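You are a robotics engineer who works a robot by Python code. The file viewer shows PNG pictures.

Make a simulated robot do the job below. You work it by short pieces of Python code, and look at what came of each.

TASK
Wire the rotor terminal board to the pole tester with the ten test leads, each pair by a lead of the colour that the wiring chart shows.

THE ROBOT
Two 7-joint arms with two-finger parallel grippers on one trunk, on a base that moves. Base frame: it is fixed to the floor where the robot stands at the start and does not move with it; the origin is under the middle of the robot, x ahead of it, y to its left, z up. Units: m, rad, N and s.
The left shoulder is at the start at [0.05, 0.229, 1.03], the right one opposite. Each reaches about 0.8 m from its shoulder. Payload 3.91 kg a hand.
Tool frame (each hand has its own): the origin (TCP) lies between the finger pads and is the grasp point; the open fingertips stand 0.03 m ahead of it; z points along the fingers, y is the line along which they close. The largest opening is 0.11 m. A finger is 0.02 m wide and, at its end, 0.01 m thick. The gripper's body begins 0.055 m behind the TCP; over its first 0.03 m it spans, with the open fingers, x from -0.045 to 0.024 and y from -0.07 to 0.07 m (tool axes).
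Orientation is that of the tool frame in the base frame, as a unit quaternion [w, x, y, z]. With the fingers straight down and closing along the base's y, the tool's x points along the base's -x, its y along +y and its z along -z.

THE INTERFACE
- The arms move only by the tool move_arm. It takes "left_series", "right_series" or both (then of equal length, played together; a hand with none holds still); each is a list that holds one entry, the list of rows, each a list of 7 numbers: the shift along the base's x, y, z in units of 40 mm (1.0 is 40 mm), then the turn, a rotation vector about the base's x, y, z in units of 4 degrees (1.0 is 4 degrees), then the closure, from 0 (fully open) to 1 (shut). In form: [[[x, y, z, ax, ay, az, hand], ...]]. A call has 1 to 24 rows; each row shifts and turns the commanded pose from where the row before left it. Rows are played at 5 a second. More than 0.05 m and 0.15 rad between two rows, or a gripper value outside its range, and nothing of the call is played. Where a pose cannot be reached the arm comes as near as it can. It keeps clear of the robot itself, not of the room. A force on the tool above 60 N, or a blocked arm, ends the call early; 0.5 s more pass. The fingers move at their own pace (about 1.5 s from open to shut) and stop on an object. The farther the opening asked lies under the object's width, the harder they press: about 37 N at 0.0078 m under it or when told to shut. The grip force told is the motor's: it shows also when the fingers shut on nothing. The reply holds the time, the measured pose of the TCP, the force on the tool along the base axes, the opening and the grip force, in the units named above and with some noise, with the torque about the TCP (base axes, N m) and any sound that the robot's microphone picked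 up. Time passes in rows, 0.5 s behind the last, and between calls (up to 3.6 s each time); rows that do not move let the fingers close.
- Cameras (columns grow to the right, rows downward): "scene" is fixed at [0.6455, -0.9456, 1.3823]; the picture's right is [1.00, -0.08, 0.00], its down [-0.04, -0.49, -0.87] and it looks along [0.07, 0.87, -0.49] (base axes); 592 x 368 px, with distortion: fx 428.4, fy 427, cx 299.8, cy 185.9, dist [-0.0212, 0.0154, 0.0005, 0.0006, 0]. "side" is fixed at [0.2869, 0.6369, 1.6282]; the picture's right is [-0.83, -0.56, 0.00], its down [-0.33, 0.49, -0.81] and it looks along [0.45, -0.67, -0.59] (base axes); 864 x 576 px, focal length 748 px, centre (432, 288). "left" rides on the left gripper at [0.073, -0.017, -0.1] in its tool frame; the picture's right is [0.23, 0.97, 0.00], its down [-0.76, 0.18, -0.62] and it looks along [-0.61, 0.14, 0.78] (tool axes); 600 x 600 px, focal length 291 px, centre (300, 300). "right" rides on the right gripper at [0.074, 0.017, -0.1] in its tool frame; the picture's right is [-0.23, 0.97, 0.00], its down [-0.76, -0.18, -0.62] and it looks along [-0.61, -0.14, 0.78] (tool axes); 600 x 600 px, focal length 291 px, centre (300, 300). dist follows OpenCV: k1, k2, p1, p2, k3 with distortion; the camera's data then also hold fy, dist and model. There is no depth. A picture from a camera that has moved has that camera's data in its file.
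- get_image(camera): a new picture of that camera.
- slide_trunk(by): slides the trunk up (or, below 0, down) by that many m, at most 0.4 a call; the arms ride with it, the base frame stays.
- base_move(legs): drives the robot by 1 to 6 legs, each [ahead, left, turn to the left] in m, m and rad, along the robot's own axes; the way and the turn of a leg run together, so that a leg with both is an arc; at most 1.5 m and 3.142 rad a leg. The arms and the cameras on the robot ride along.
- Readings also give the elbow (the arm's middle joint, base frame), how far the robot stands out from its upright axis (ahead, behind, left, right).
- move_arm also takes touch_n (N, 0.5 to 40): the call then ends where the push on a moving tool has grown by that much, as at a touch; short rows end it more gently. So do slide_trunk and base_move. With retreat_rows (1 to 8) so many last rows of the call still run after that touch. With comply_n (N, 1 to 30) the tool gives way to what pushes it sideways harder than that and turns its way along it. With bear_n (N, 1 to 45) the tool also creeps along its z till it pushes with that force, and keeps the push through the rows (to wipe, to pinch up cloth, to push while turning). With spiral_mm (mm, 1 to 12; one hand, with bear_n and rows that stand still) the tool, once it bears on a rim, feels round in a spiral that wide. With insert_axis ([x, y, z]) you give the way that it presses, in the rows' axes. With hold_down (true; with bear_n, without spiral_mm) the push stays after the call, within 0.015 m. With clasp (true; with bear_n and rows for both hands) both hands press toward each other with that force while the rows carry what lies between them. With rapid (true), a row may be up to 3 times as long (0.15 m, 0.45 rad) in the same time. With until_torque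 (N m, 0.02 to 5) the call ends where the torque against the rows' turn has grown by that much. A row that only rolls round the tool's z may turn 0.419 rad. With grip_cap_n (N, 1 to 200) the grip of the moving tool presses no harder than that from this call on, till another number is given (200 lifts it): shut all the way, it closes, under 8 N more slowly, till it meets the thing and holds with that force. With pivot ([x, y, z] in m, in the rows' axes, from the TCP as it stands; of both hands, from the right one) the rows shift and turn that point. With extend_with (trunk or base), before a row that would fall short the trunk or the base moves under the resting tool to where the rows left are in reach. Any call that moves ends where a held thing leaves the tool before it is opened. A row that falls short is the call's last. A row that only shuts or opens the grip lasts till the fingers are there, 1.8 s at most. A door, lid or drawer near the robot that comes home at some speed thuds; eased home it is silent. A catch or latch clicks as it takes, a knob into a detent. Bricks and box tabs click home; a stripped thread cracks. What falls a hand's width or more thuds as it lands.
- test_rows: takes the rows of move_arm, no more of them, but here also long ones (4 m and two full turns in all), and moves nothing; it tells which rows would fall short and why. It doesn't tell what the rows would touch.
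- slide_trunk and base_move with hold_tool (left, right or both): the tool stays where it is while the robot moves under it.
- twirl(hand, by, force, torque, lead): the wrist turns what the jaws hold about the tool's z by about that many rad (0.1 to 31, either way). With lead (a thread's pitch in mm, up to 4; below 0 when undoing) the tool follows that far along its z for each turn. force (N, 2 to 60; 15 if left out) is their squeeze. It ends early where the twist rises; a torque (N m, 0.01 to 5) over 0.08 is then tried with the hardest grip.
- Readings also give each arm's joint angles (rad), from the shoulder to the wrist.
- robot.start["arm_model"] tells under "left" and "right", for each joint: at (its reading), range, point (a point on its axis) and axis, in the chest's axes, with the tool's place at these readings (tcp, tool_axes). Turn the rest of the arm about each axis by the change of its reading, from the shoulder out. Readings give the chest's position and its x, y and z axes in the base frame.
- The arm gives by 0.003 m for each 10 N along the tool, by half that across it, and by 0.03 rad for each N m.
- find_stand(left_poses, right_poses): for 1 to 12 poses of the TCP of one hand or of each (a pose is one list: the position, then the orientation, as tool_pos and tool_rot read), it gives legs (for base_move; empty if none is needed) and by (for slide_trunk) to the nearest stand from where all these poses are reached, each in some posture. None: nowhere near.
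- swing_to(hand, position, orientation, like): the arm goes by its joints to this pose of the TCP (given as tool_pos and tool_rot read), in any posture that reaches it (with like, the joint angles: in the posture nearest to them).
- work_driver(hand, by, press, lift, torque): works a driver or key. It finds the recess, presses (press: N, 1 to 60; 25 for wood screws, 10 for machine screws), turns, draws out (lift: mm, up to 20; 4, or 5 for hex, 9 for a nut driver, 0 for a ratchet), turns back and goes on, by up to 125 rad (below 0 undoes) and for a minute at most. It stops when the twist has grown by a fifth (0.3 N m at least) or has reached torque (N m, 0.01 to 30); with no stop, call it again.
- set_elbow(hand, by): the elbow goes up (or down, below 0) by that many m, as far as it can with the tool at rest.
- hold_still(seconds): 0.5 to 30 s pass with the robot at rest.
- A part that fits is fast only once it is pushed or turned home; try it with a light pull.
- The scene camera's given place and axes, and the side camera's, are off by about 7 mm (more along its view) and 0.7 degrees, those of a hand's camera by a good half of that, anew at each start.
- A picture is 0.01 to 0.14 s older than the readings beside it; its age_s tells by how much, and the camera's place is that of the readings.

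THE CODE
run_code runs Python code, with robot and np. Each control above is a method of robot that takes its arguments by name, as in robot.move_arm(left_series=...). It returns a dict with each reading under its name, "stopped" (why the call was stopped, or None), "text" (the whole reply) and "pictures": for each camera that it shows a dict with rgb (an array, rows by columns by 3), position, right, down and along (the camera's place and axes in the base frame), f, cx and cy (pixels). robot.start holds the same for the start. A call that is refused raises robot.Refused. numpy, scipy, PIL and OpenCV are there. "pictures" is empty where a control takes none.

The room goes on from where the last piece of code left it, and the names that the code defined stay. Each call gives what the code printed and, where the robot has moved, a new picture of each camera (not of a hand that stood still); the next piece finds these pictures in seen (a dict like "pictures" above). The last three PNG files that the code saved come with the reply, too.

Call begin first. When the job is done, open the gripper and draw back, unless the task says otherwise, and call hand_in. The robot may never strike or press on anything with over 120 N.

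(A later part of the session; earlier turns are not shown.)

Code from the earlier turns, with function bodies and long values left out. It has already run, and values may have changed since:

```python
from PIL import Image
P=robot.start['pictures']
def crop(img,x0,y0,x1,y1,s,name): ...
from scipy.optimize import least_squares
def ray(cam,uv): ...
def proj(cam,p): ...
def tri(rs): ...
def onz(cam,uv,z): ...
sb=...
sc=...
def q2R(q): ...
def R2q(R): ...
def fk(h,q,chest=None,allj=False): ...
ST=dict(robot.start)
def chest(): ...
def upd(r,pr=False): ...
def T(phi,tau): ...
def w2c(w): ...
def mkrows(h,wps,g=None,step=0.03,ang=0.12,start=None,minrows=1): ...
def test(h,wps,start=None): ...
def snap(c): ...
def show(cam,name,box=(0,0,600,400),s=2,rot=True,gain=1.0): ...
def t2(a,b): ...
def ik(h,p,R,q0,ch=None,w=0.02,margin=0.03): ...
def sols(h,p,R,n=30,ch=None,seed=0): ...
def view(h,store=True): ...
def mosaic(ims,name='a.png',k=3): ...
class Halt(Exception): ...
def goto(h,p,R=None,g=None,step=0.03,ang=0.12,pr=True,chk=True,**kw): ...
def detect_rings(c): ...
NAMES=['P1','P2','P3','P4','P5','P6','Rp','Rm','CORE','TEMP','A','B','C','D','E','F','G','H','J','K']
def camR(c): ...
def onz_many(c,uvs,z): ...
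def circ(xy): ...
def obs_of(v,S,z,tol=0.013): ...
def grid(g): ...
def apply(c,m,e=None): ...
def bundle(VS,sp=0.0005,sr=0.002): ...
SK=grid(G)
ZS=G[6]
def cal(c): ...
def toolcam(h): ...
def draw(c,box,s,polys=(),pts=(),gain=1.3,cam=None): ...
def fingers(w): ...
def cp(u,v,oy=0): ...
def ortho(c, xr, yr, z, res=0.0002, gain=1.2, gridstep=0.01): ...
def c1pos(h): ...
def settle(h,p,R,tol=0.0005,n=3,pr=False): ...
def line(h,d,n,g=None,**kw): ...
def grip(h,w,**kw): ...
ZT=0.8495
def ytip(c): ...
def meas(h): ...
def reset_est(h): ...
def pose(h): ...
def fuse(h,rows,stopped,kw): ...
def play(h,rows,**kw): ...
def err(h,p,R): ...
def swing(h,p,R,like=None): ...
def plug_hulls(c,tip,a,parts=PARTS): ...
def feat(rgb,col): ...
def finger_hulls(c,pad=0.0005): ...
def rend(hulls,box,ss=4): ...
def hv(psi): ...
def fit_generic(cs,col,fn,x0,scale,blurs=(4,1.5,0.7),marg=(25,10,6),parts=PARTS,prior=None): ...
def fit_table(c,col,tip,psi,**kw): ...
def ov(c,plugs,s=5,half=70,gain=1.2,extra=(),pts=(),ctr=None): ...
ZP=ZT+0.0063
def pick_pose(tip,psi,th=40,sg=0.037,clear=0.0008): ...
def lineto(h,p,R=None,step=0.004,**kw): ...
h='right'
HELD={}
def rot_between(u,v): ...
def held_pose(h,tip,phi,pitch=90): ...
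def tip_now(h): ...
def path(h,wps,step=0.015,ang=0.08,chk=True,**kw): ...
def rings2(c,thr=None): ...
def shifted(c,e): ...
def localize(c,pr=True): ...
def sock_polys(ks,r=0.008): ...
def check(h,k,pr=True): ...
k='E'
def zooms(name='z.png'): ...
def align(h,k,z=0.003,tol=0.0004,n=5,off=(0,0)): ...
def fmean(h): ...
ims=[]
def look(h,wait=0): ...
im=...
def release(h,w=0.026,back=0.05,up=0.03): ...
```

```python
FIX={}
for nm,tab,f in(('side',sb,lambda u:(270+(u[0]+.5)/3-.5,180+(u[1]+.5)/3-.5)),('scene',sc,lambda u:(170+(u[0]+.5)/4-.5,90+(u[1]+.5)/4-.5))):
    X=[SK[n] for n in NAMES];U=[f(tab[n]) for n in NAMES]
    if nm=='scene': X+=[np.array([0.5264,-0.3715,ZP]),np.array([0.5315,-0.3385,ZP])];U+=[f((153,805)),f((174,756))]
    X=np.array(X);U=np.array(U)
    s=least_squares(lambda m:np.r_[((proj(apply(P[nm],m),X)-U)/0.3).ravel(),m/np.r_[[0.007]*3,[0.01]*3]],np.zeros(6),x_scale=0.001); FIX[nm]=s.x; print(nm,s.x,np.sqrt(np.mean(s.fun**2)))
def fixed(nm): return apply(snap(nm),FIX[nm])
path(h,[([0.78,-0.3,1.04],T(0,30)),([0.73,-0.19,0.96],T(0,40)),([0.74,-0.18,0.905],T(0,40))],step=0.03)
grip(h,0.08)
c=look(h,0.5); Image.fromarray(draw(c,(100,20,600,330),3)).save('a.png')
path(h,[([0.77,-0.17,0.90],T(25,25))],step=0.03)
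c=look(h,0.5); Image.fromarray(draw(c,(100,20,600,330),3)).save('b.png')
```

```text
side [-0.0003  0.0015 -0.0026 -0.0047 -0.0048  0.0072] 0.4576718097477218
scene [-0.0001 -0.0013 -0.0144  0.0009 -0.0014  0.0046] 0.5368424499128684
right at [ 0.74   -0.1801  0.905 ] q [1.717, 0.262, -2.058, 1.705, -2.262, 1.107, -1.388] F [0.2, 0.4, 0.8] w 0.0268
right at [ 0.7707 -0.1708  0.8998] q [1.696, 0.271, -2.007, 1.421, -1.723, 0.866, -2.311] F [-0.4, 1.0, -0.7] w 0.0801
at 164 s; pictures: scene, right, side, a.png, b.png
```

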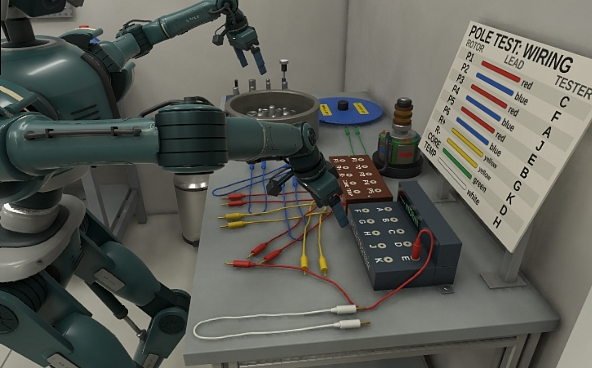

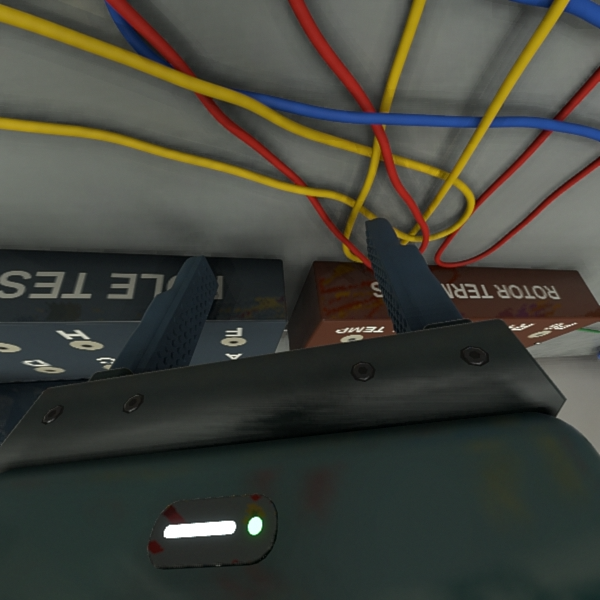

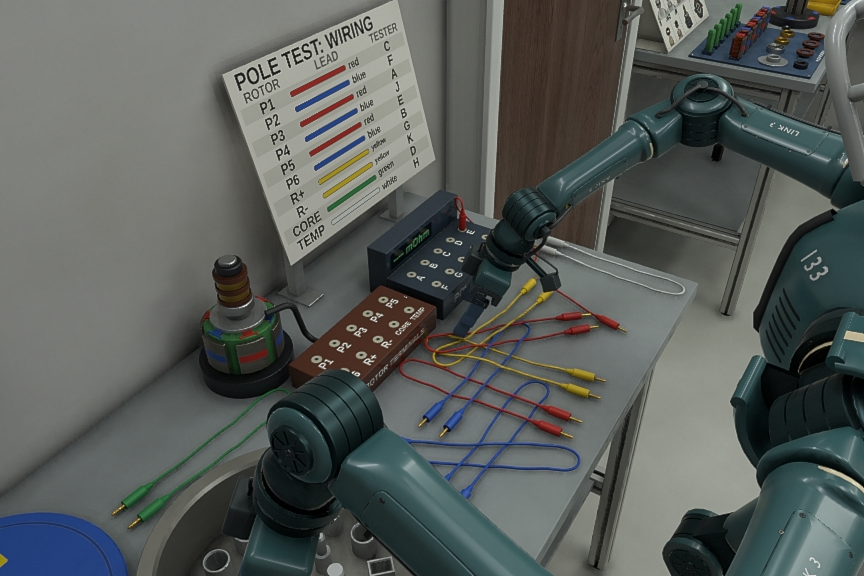

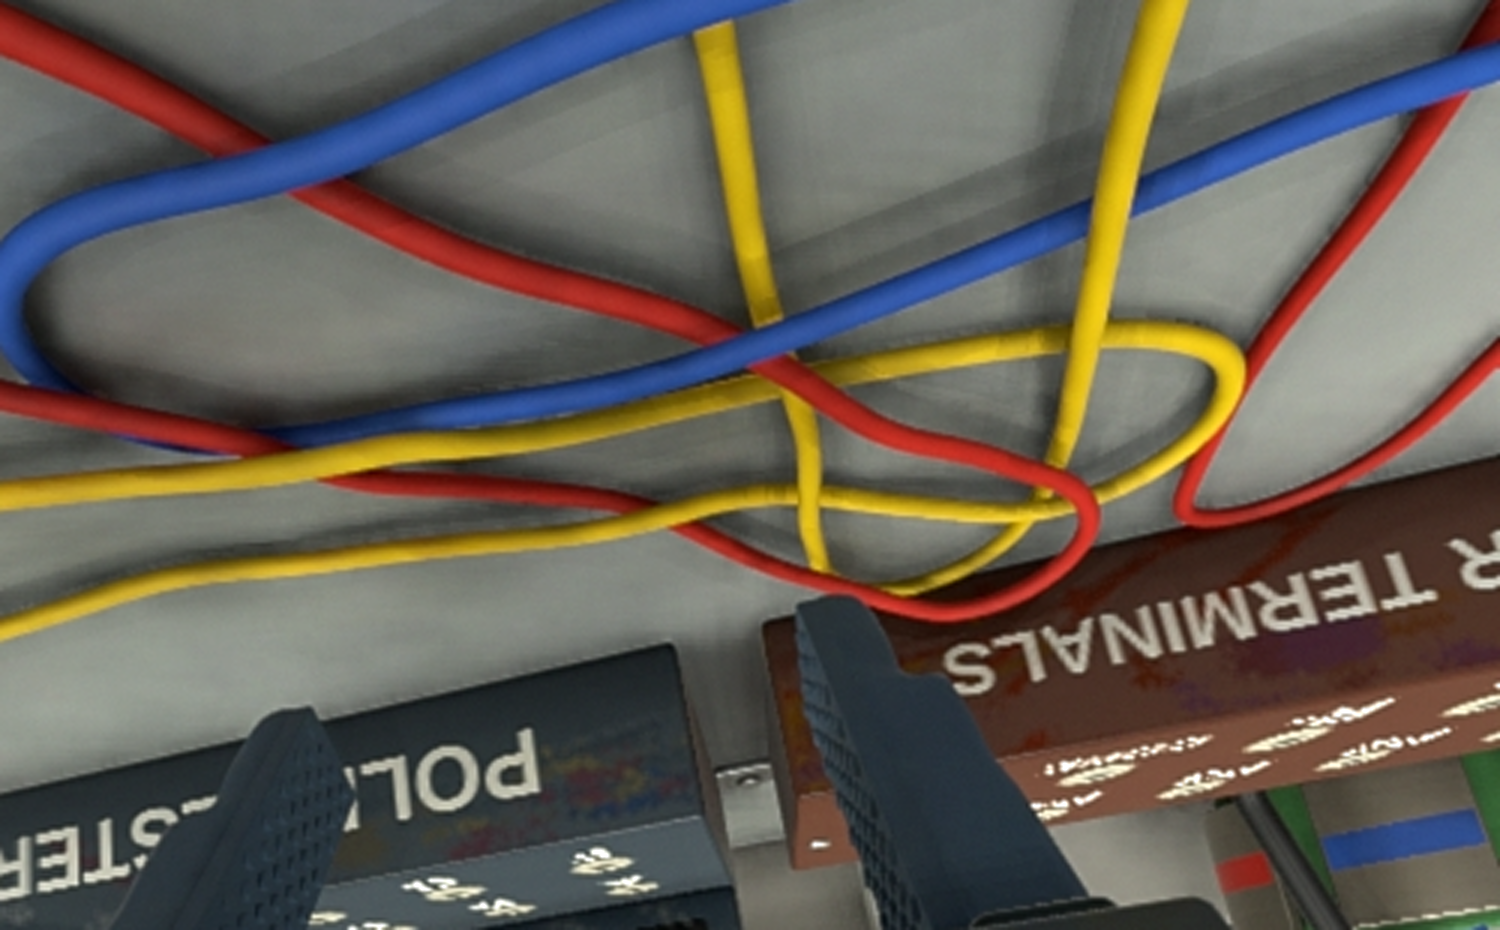

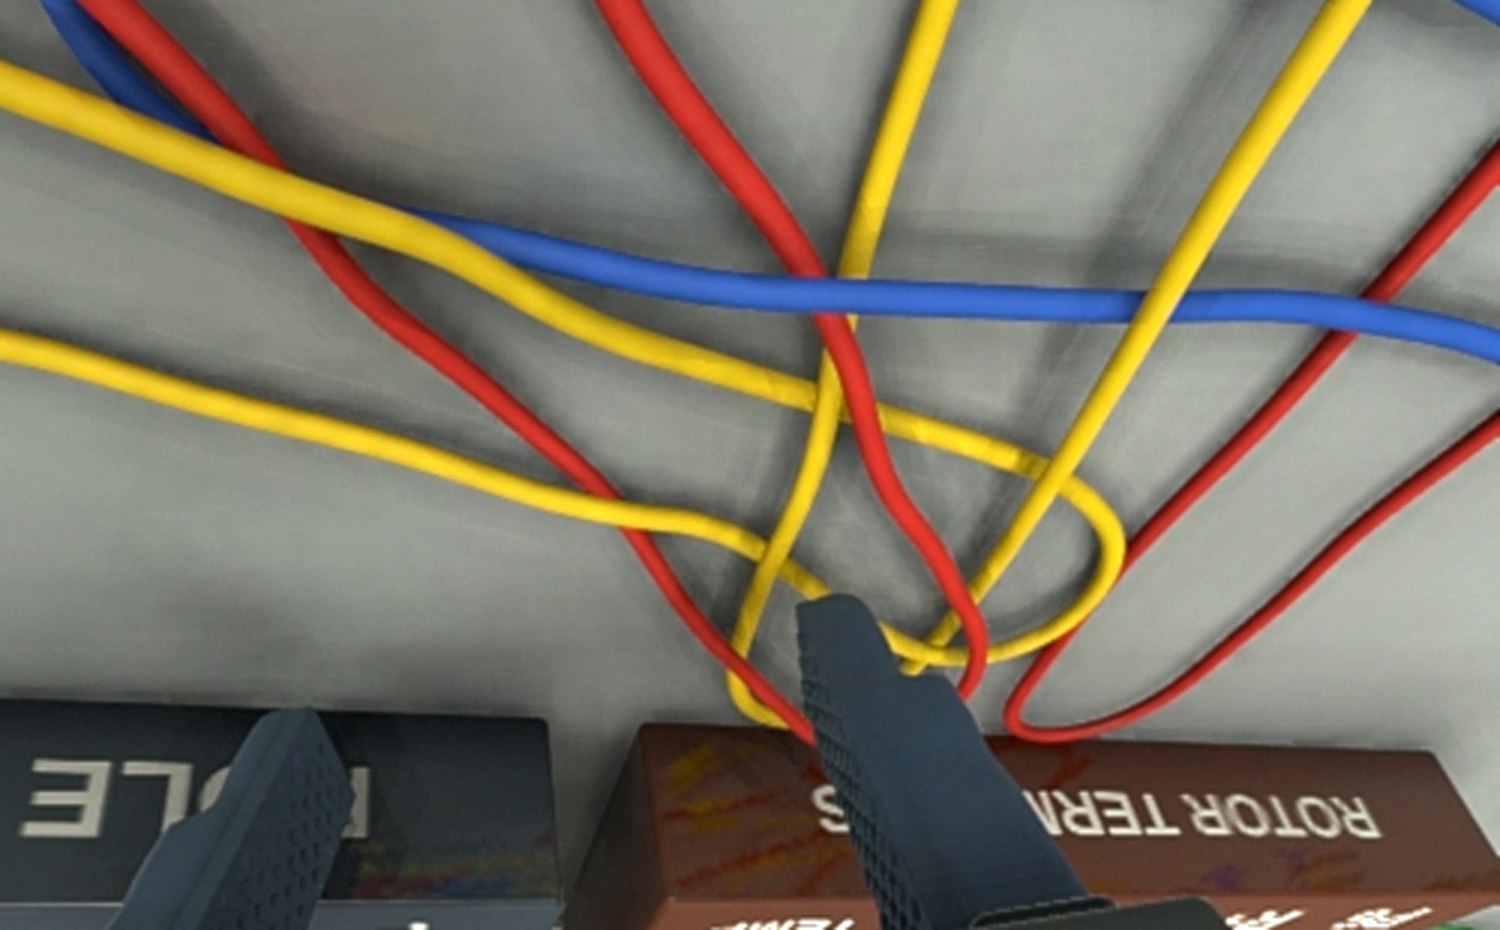

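```python
path(h,[([0.74,-0.2,0.98],T(10,10)),([0.66,-0.22,1.08],T(0,-25))],step=0.03)
grip(h,0.11)
c=look(h,0.5)
def save(im,name='a.png'): Image.fromarray(im).save(name)
save(ortho(c,(0.47,0.87),(-0.5,0.2),ZP-0.003,0.0005,gridstep=0.05),'a.png')
cs=fixed('side'); save(ortho(cs,(0.47,0.97),(-0.5,0.2),ZP-0.003,0.0005,gridstep=0.05),'b.png')
```

```text
right at [ 0.6594 -0.2209  1.0807] q [1.909, 0.262, -1.81, 1.187, -0.862, 1.834, -2.213] F [0.7, -0.2, 0.2] w 0.0801
at 168 s; pictures: scene, right, side, a.png, b.png
```

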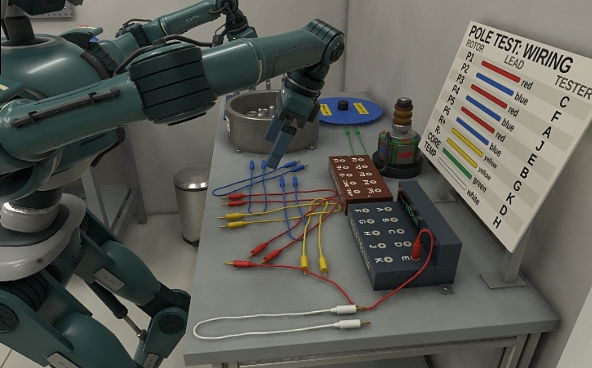

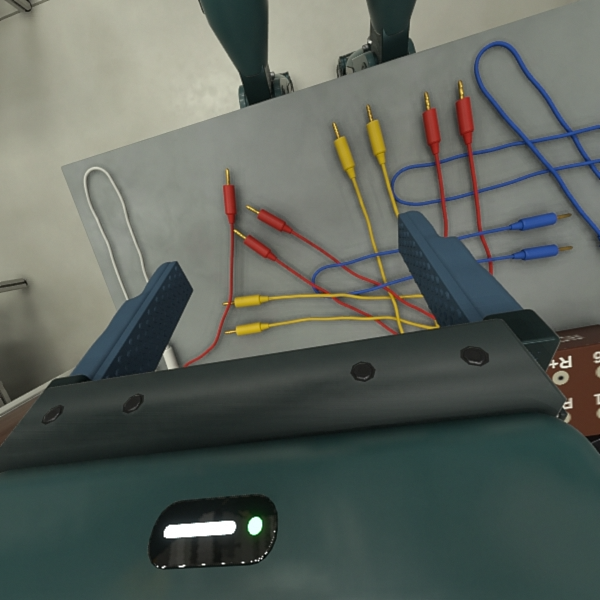

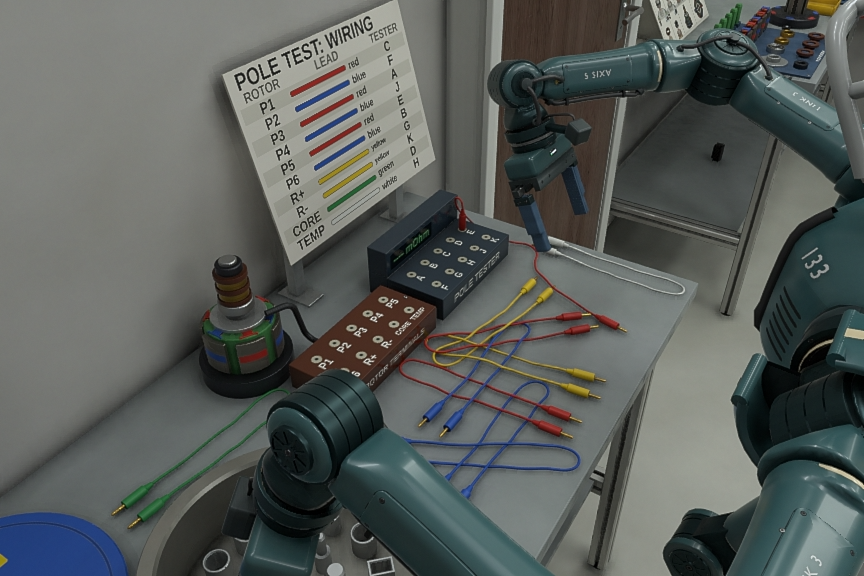

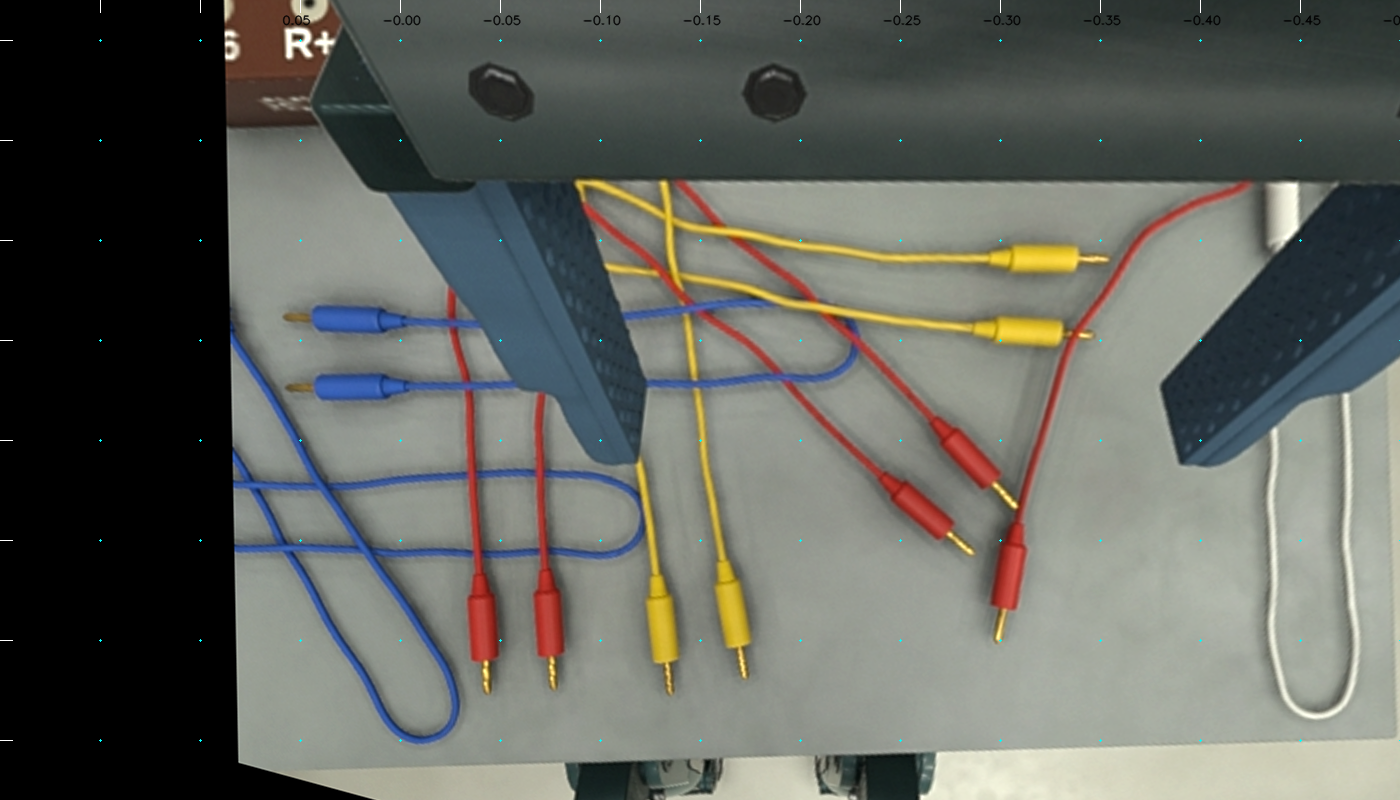

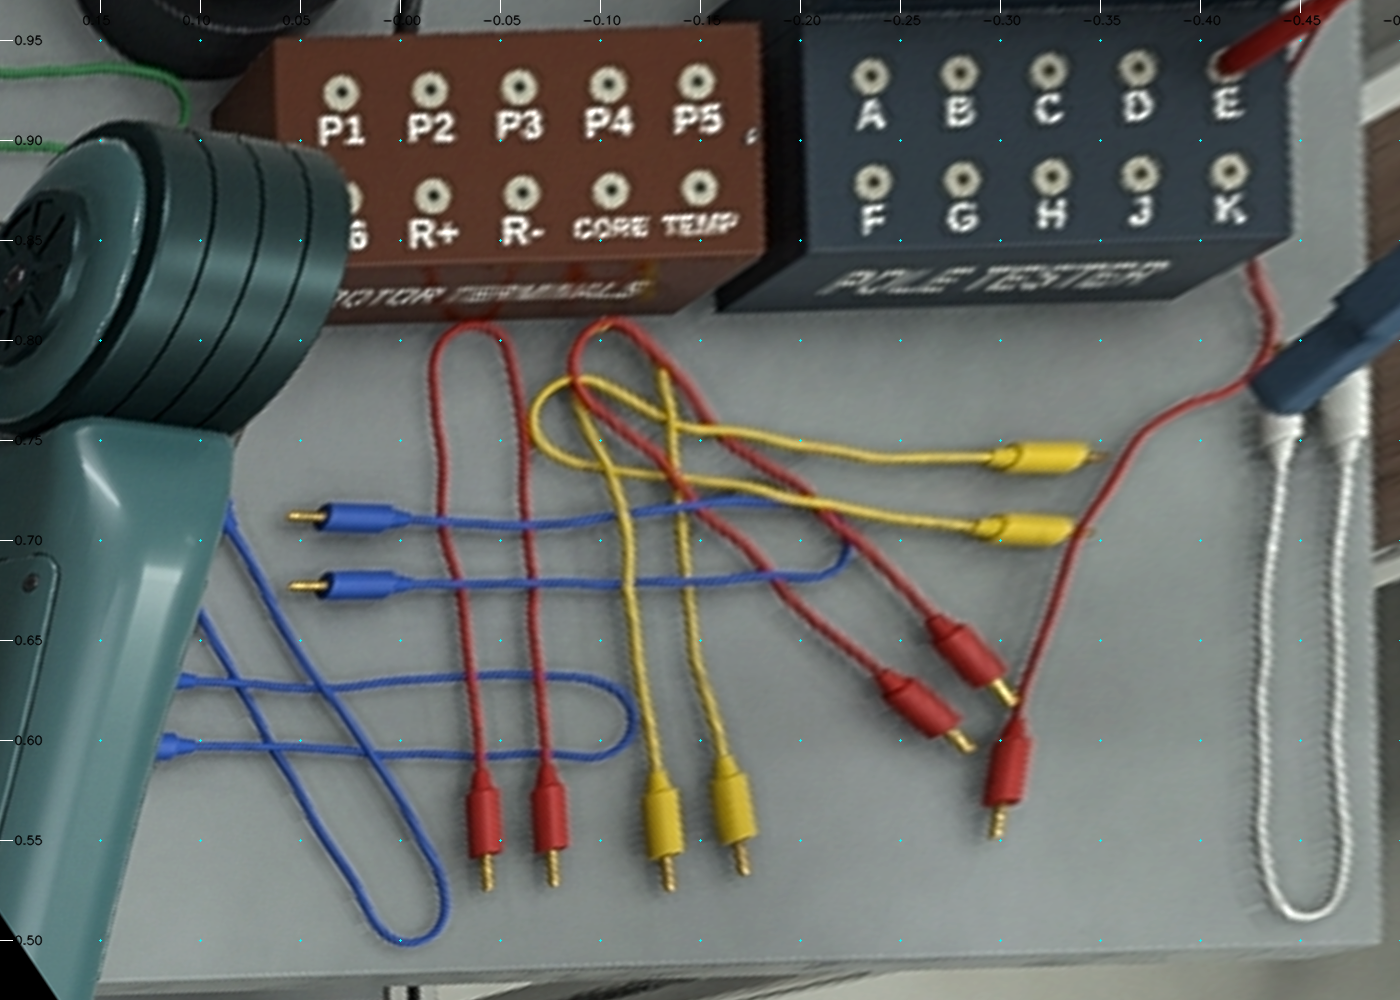

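```python
def hover(h,col,tip,psi,th=40,sg=0.037,w=0.026,z=0.03):
    p,R=pick_pose(tip,psi,th,sg)
    goto(h,p+[0,0,z],R,g=w2c(0.05),step=0.02,pr=False)
    c=look(h,0.5); t2_,ps,qq=fit_table(c,col,tip,psi); print('plug',t2_,round(ps,1),'q',round(qq,3))
    im=ov(c,[(t2_,hv(ps))],s=4,half=80)
    if qq>0.12 or np.linalg.norm(t2_[:2]-np.array(tip)[:2])>0.012: save(im); raise Halt('bad fit')
    return t2_,ps,im
def grasp(h,col,tip,psi,th=40,sg=0.037,w=0.024,side=0.0,lift=0.0):
    p,R=pick_pose(tip,psi,th,sg); p=p+R[:,1]*side
    lineto(h,p+[0,0,0.016],R,step=0.008); grip(h,w)
    c=look(h); tip,psi,qq=fit_table(c,col,tip,psi,blurs=(1.5,0.7),marg=(10,6))
    p,R=pick_pose(tip,psi,th,sg); p=p+R[:,1]*side
    lineto(h,p+[0,0,0.012],R)
    r=lineto(h,p,R,step=0.0015,touch_n=3)
    if r['stopped']:
        hh=c1pos(h)[2]-ZT; print('touched at height mm',round(hh*1000,1))
        if hh>0.0022:
            c=look(h); save(ov(c,[(tip,hv(psi))])); raise Halt('finger landed on something')
        line(h,[0,0,0.0005],1)
    for i in range(3):
        c=look(h); tip,psi,qq=fit_table(c,col,tip,psi,blurs=(1.5,0.7),marg=(10,6)); off=c['tR'].T@(tip-0.035*hv(psi)-c['tp'])
        if abs(off[1])<0.0008: break
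        line(h,c['tR'][:,1]*off[1],1)
    a=ov(c,[(tip,hv(psi))],s=4,half=80)
    grip(h,0.0); c=look(h); tip,psi,qq=fit_table(c,col,tip,psi,blurs=(1.5,0.7),marg=(10,6))
    HELD[h]=dict(tip=c['tR'].T@(tip-c['tp']),a=c['tR'].T@hv(psi),col=col)
    print('held',HELD[h],'w',ST[h+'_gripper_width'],'q',round(qq,3),'c1 height',round((c1pos(h)[2]-ZT)*1000,1),'F',ST[h+'_force'])
    if not 0.0105<ST[h+'_gripper_width']<0.0128: save(ov(c,[(tip,hv(psi))])); raise Halt('odd width')
    if lift: line(h,[0,0,lift],max(2,int(lift/0.008))); c=look(h)
    return np.hstack([a,ov(c,[(c['tp']+c['tR']@HELD[h]['tip'],c['tR']@HELD[h]['a'])],s=4,half=80)])
def place(h,tip,psi,w=0.024):
    p,R=held_pose(h,[tip[0],tip[1],ZP+0.0005],psi-180,0)
    path(h,[(p+[0,0,0.012],R)],step=0.01); lineto(h,p,R,step=0.002,touch_n=3); grip(h,w); HELD[h]=None
h='right'
goto(h,[0.62,-0.3,0.98],T(-8,-45))
tip,psi,im0=hover(h,'red',(0.550,-0.299),172,sg=0.025)
im=grasp(h,'red',tip,psi,sg=0.025,w=0.021,lift=0.012)
place(h,(0.56,-0.335),178); line(h,[0,0,0.02],3)
tip,psi,im1=hover(h,'red',(0.56,-0.335),178)
im2=grasp(h,'red',tip,psi,lift=0.03)
save(np.vstack([np.hstack([im0,im]),np.hstack([im1,im2])]))
```

```text
right err mm [-1.   2.1  0.3] deg [0.25 0.04 0.2 ] q [1.702, 0.483, -1.909, 1.292, -0.761, 1.838, -2.229] F [0.0, -0.2, 0.0]
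plug [ 0.55   -0.2955  0.8558] 170.3 q 0.018
held {'tip': array([0.0107, 0.0001, 0.046 ]), 'a': array([ 0.6425, -0.004 ,  0.7662]), 'col': 'red'} w 0.0113 q 0.025 c1 height 0.7 F [0.5, -0.1, -0.4]
right at [ 0.602  -0.3369  0.8897] q [1.527, 0.501, -1.969, 1.241, -0.888, 1.824, -2.429] F [0.4, -0.9, 0.5] w 0.0113
plug [ 0.5605 -0.3356  0.8558] 177.3 q 0.029
held {'tip': array([ 0.0169, -0.0005,  0.0535]), 'a': array([ 0.6427, -0.0261,  0.7657]), 'col': 'red'} w 0.0113 q 0.012 c1 height 0.8 F [0.5, -0.1, 0.0]
at 189 s; pictures: scene, right, side, a.png
```

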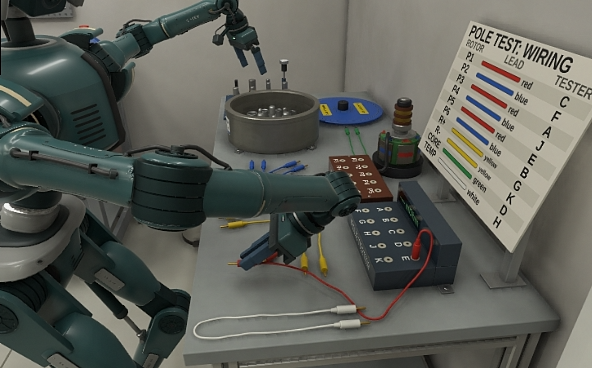

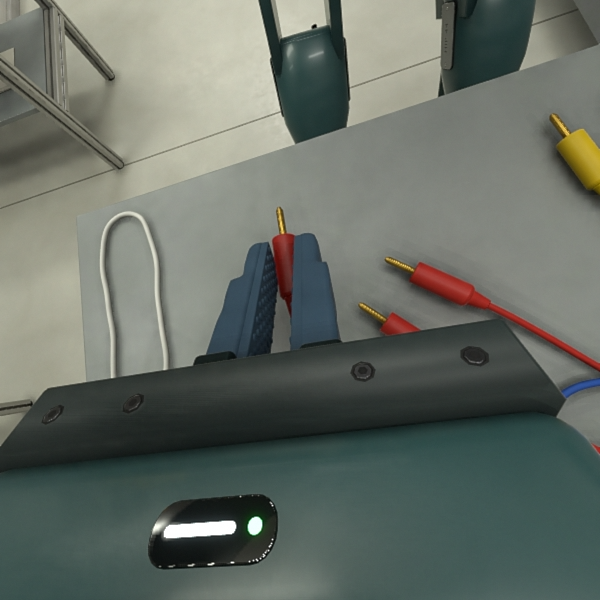

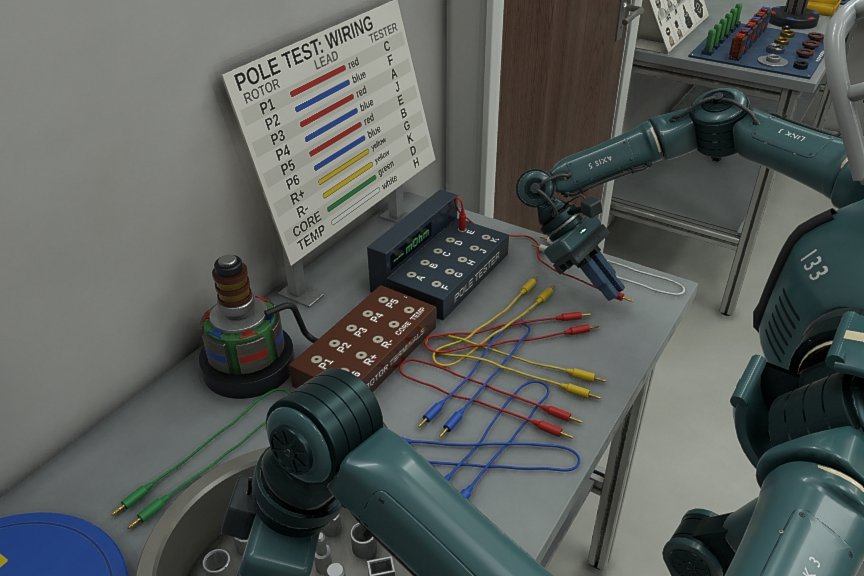

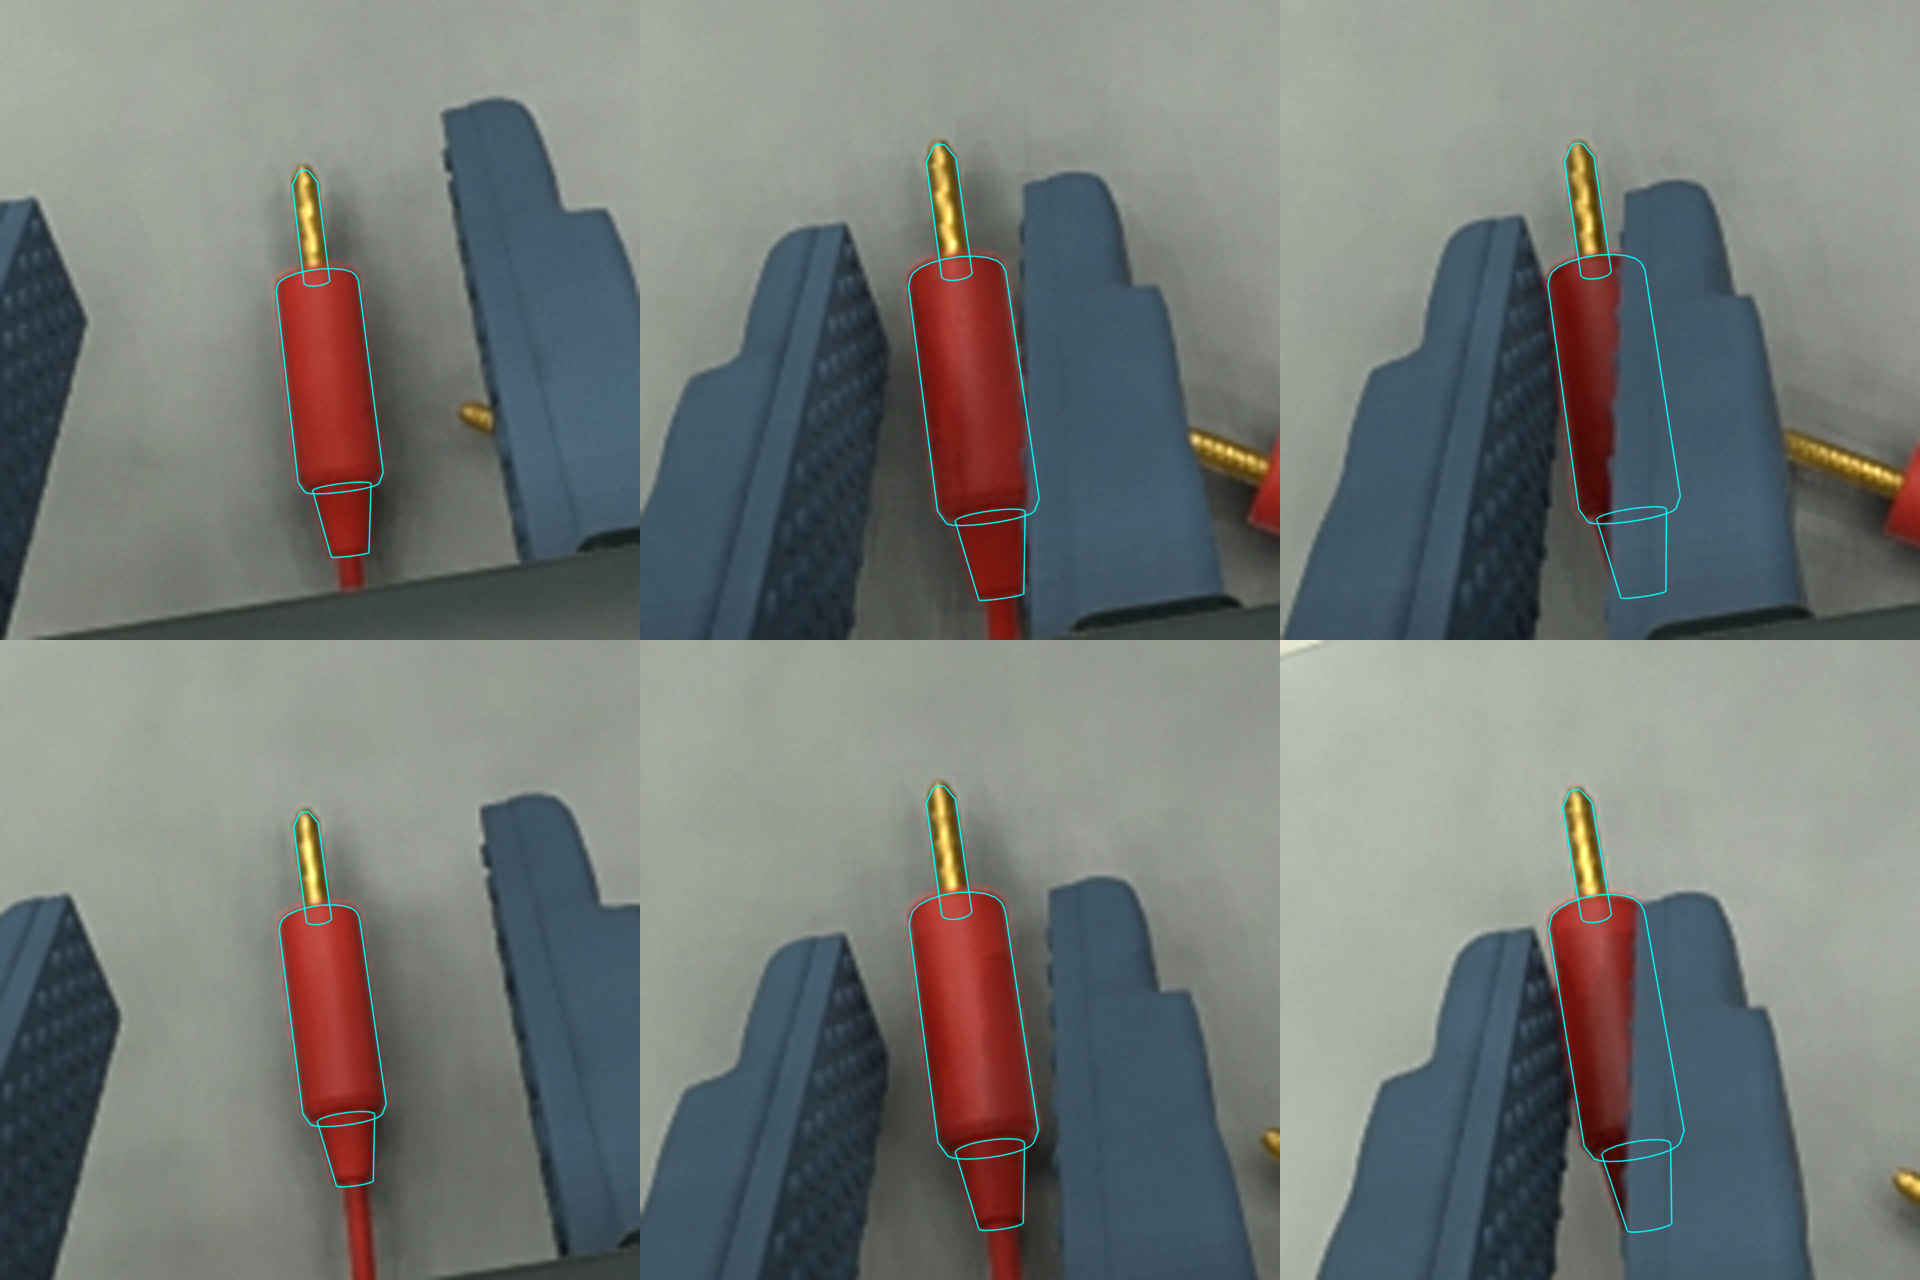

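```python
def fixheld(h):
    H=HELD[h]; a=H['a'].copy(); a[1]=0; H['a']=a/np.linalg.norm(a); H['tip'][1]=np.clip(H['tip'][1],-0.0002,0.0003)
fixheld(h)
hp=lambda t,phi,pitch=90: held_pose(h,t,phi,pitch)
path(h,[hp([0.65,-0.37,0.98],0,40),hp([0.78,-0.38,1.12],0,80),hp([0.88,-0.36,1.21],0)],step=0.015)
print(ST[h+'_force'])
```

```text
right at [ 0.8607 -0.3595  1.2621] q [2.136, 0.447, -1.738, 0.993, -1.548, 1.314, -2.59] F [0.0, -0.1, -0.5] w 0.0113
[0.0, -0.1, -0.5]
at 197 s; pictures: scene, right, side
```

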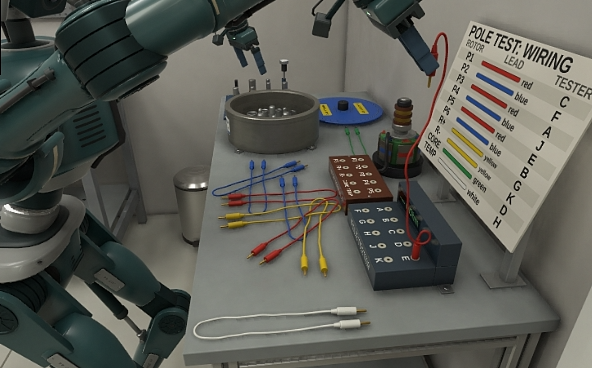

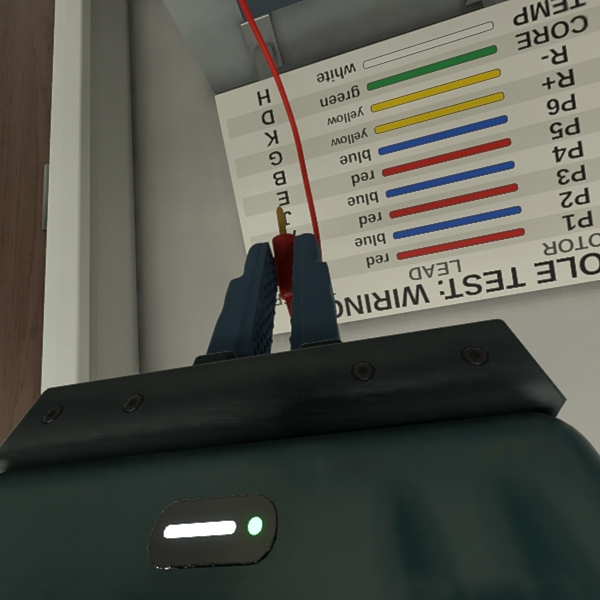

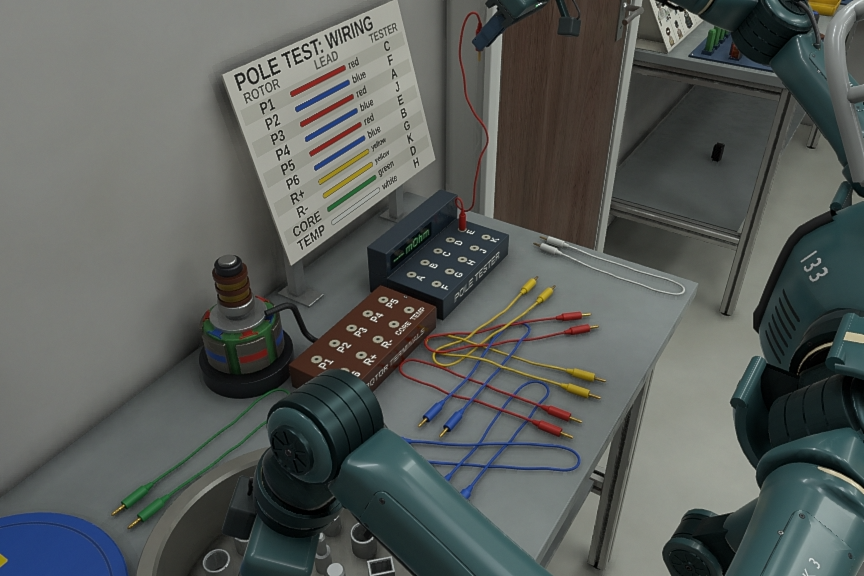

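```python
zooms('a.png')
path(h,[hp([0.925,-0.30,1.21],0),hp([0.935,-0.20,1.15],0),hp([0.935,-0.12,1.07],0),hp([0.93,-0.09,0.98],0),hp([0.915,-0.09,0.93],0),hp(SK['P5']+[0,0,0.014],0)],step=0.012)
k='P5'; c,t,a,im=check(h,k); zooms('b.png'); save(im,'c.png')
```

```text
Traceback (most recent call last):
  File "code35", line 3, in <module>
    path(h,[hp([0.925,-0.30,1.21],0),hp([0.935,-0.20,1.15],0),hp([0.935,-0.12,1.07],0),hp([0.93,-0.09,0.98],0),hp([0.915,-0.09,0.93],0),hp(SK['P5']+[0,0,0.014],0)],step=0.012)
    ~~~~^^^^^^^^^^^^^^^^^^^^^^^^^^^^^^^^^^^^^^^^^^^^^^^^^^^^^^^^^^^^^^^^^^^^^^^^^^^^^^^^^^^^^^^^^^^^^^^^^^^^^^^^^^^^^^^^^^^^^^^^^^^^^^^^^^^^^^^^^^^^^^^^^^^^^^^^^^^^^^^^^^^^^^^
  File "code22", line 17, in path
    if 'every row is in reach' not in t: raise Halt(t)
                                         ^^^^^^^^^^^^^
Halt: right hand would fall short: row 8 (row 8: joint 2 at its end (1 is at the shoulder); short by 0.007 m and 0.0 rad; another posture of the arm reaches the last pose; with extend_with the robot looks for a place from which the rows are in reach)
at 197 s; pictures: scene, side, a.png
```

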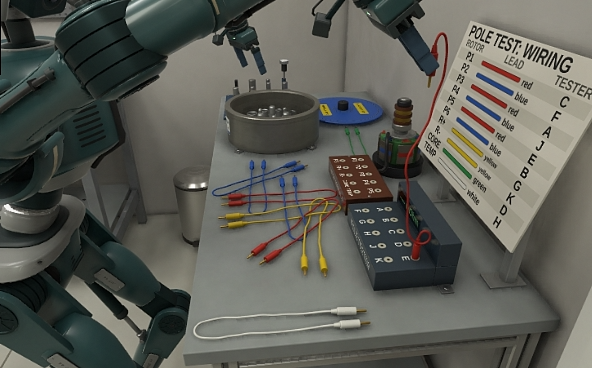

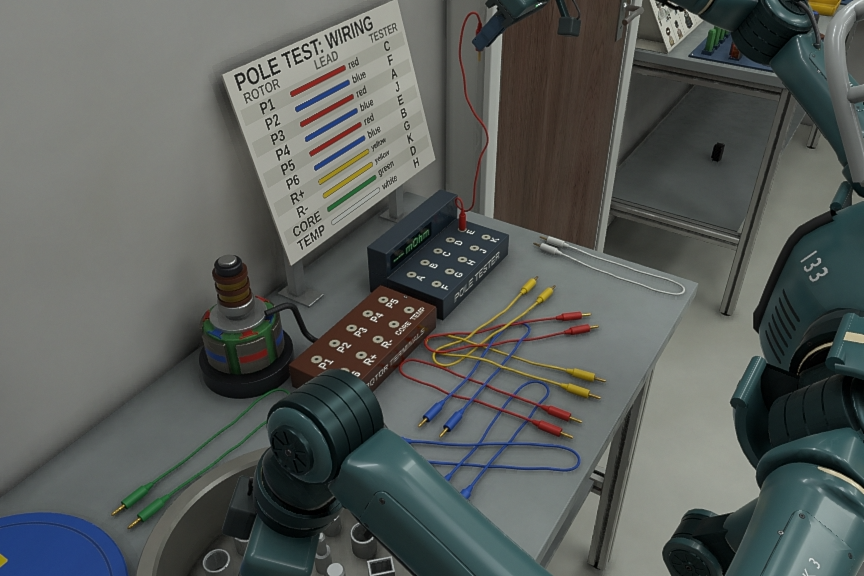

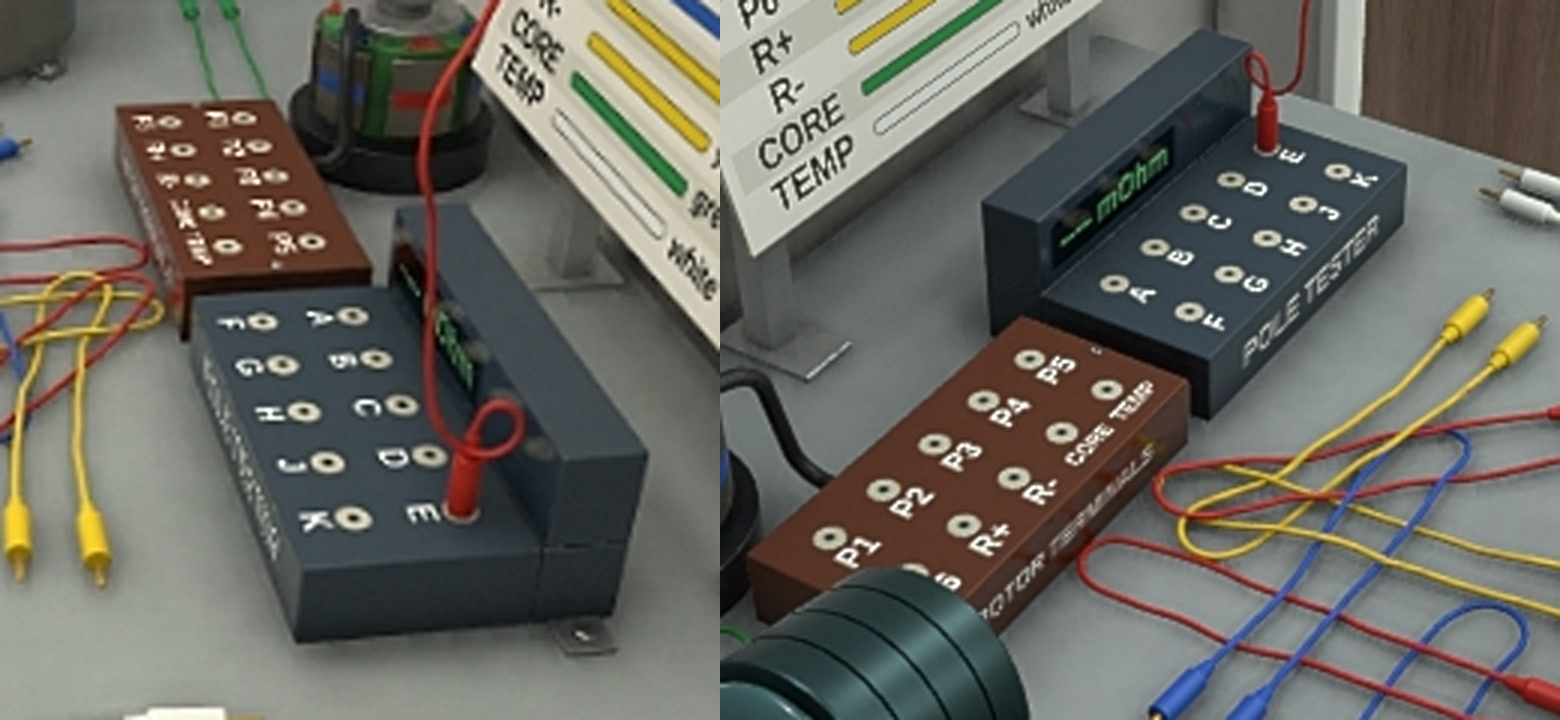

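```python
goto('left',[0.58,0.40,1.17],T(30,25))
def base(dx,dy,hold=None):
    kw={'hold_tool':hold} if hold else {}
    r=upd(robot.base_move(legs=[[dx,dy,0.0]],**kw)); 
    for hh in('left','right'): reset_est(hh)
    print('base',ST['robot x, y, heading'],'chest',ST['chest position'],'R',meas('right')[0],'L',meas('left')[0],r['stopped'])
    if r['stopped']: raise Halt(r['stopped'])
base(0.05,0.08,'right')
W=[hp([0.925,-0.30,1.20],0),hp([0.935,-0.20,1.13],0),hp([0.935,-0.13,1.05],0),hp([0.93,-0.10,0.98],0),hp([0.912,-0.10,0.93],0),hp(SK['P5']+[0,0,0.014],0)]
print(test(h,W))
```

```text
left err mm [-0.7  0.2  1.7] deg [-0.17 -0.16 -0.13] q [2.304, 1.548, -1.663, 1.71, -1.744, 1.852, -2.548] F [-0.1, -0.2, 0.2]
base [0.2464, -0.0676, -0.001] chest [0.2464, -0.0686, 1.1485] R [ 0.8598 -0.3589  1.2638] L [0.6289 0.48   1.1721] None
every row is in reach
at 200 s; pictures: scene, left, side
```

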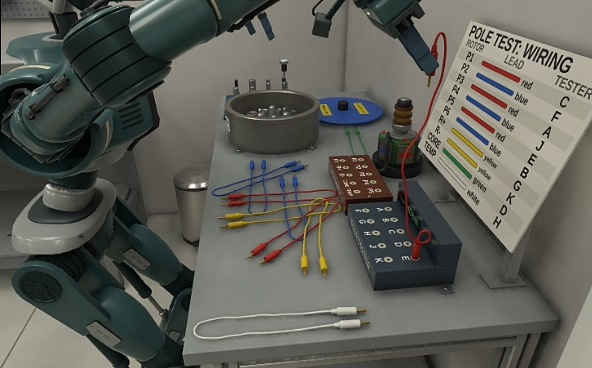

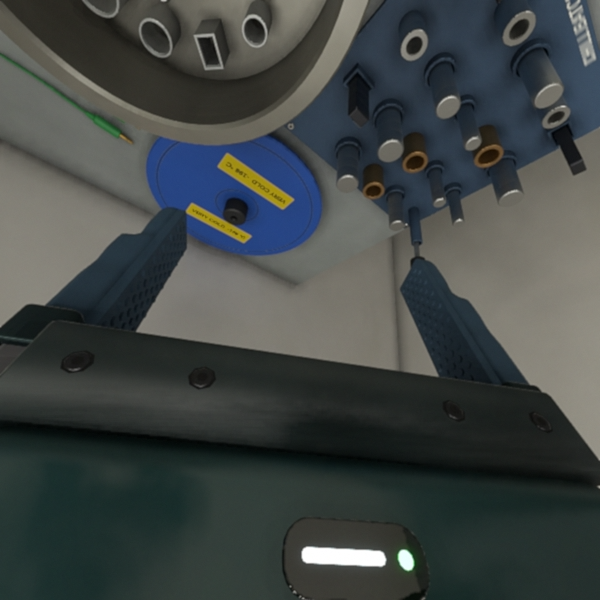

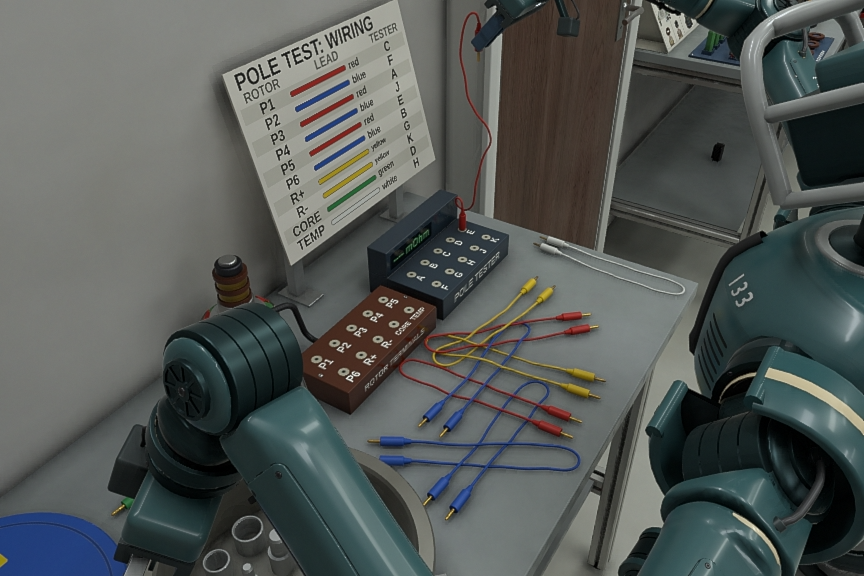

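```python
path(h,W[:3],step=0.012); zooms('a.png')
path(h,W[3:],step=0.01)
k='P5'; c,t,a,im=check(h,k); zooms('b.png'); save(im,'c.png')
```

```text
right at [ 0.9145 -0.1286  1.1011] q [1.937, 0.22, -1.878, 1.157, -1.74, 1.1, -2.114] F [0.5, -0.1, -0.7] w 0.0112
right at [ 0.8738 -0.106   0.9593] q [1.773, 0.22, -2.012, 1.382, -2.019, 0.99, -1.733] F [-0.1, 0.0, -0.9] w 0.0112
loc ['P2', 'P3', 'P4', 'P5', 'CORE', 'TEMP', 'B', 'C', 'F'] d mm [ 0.  -0.7 -0.1] deg [0.01 0.14 0.08] rms px 0.08
tip-socket mm [-0.1 -0.8 13.3] axis [-0.004 -0.    -1.   ] F [-0.1, 0.0, -0.9] w 0.0112
at 210 s; pictures: scene, right, side, a.png, b.png, c.png
```

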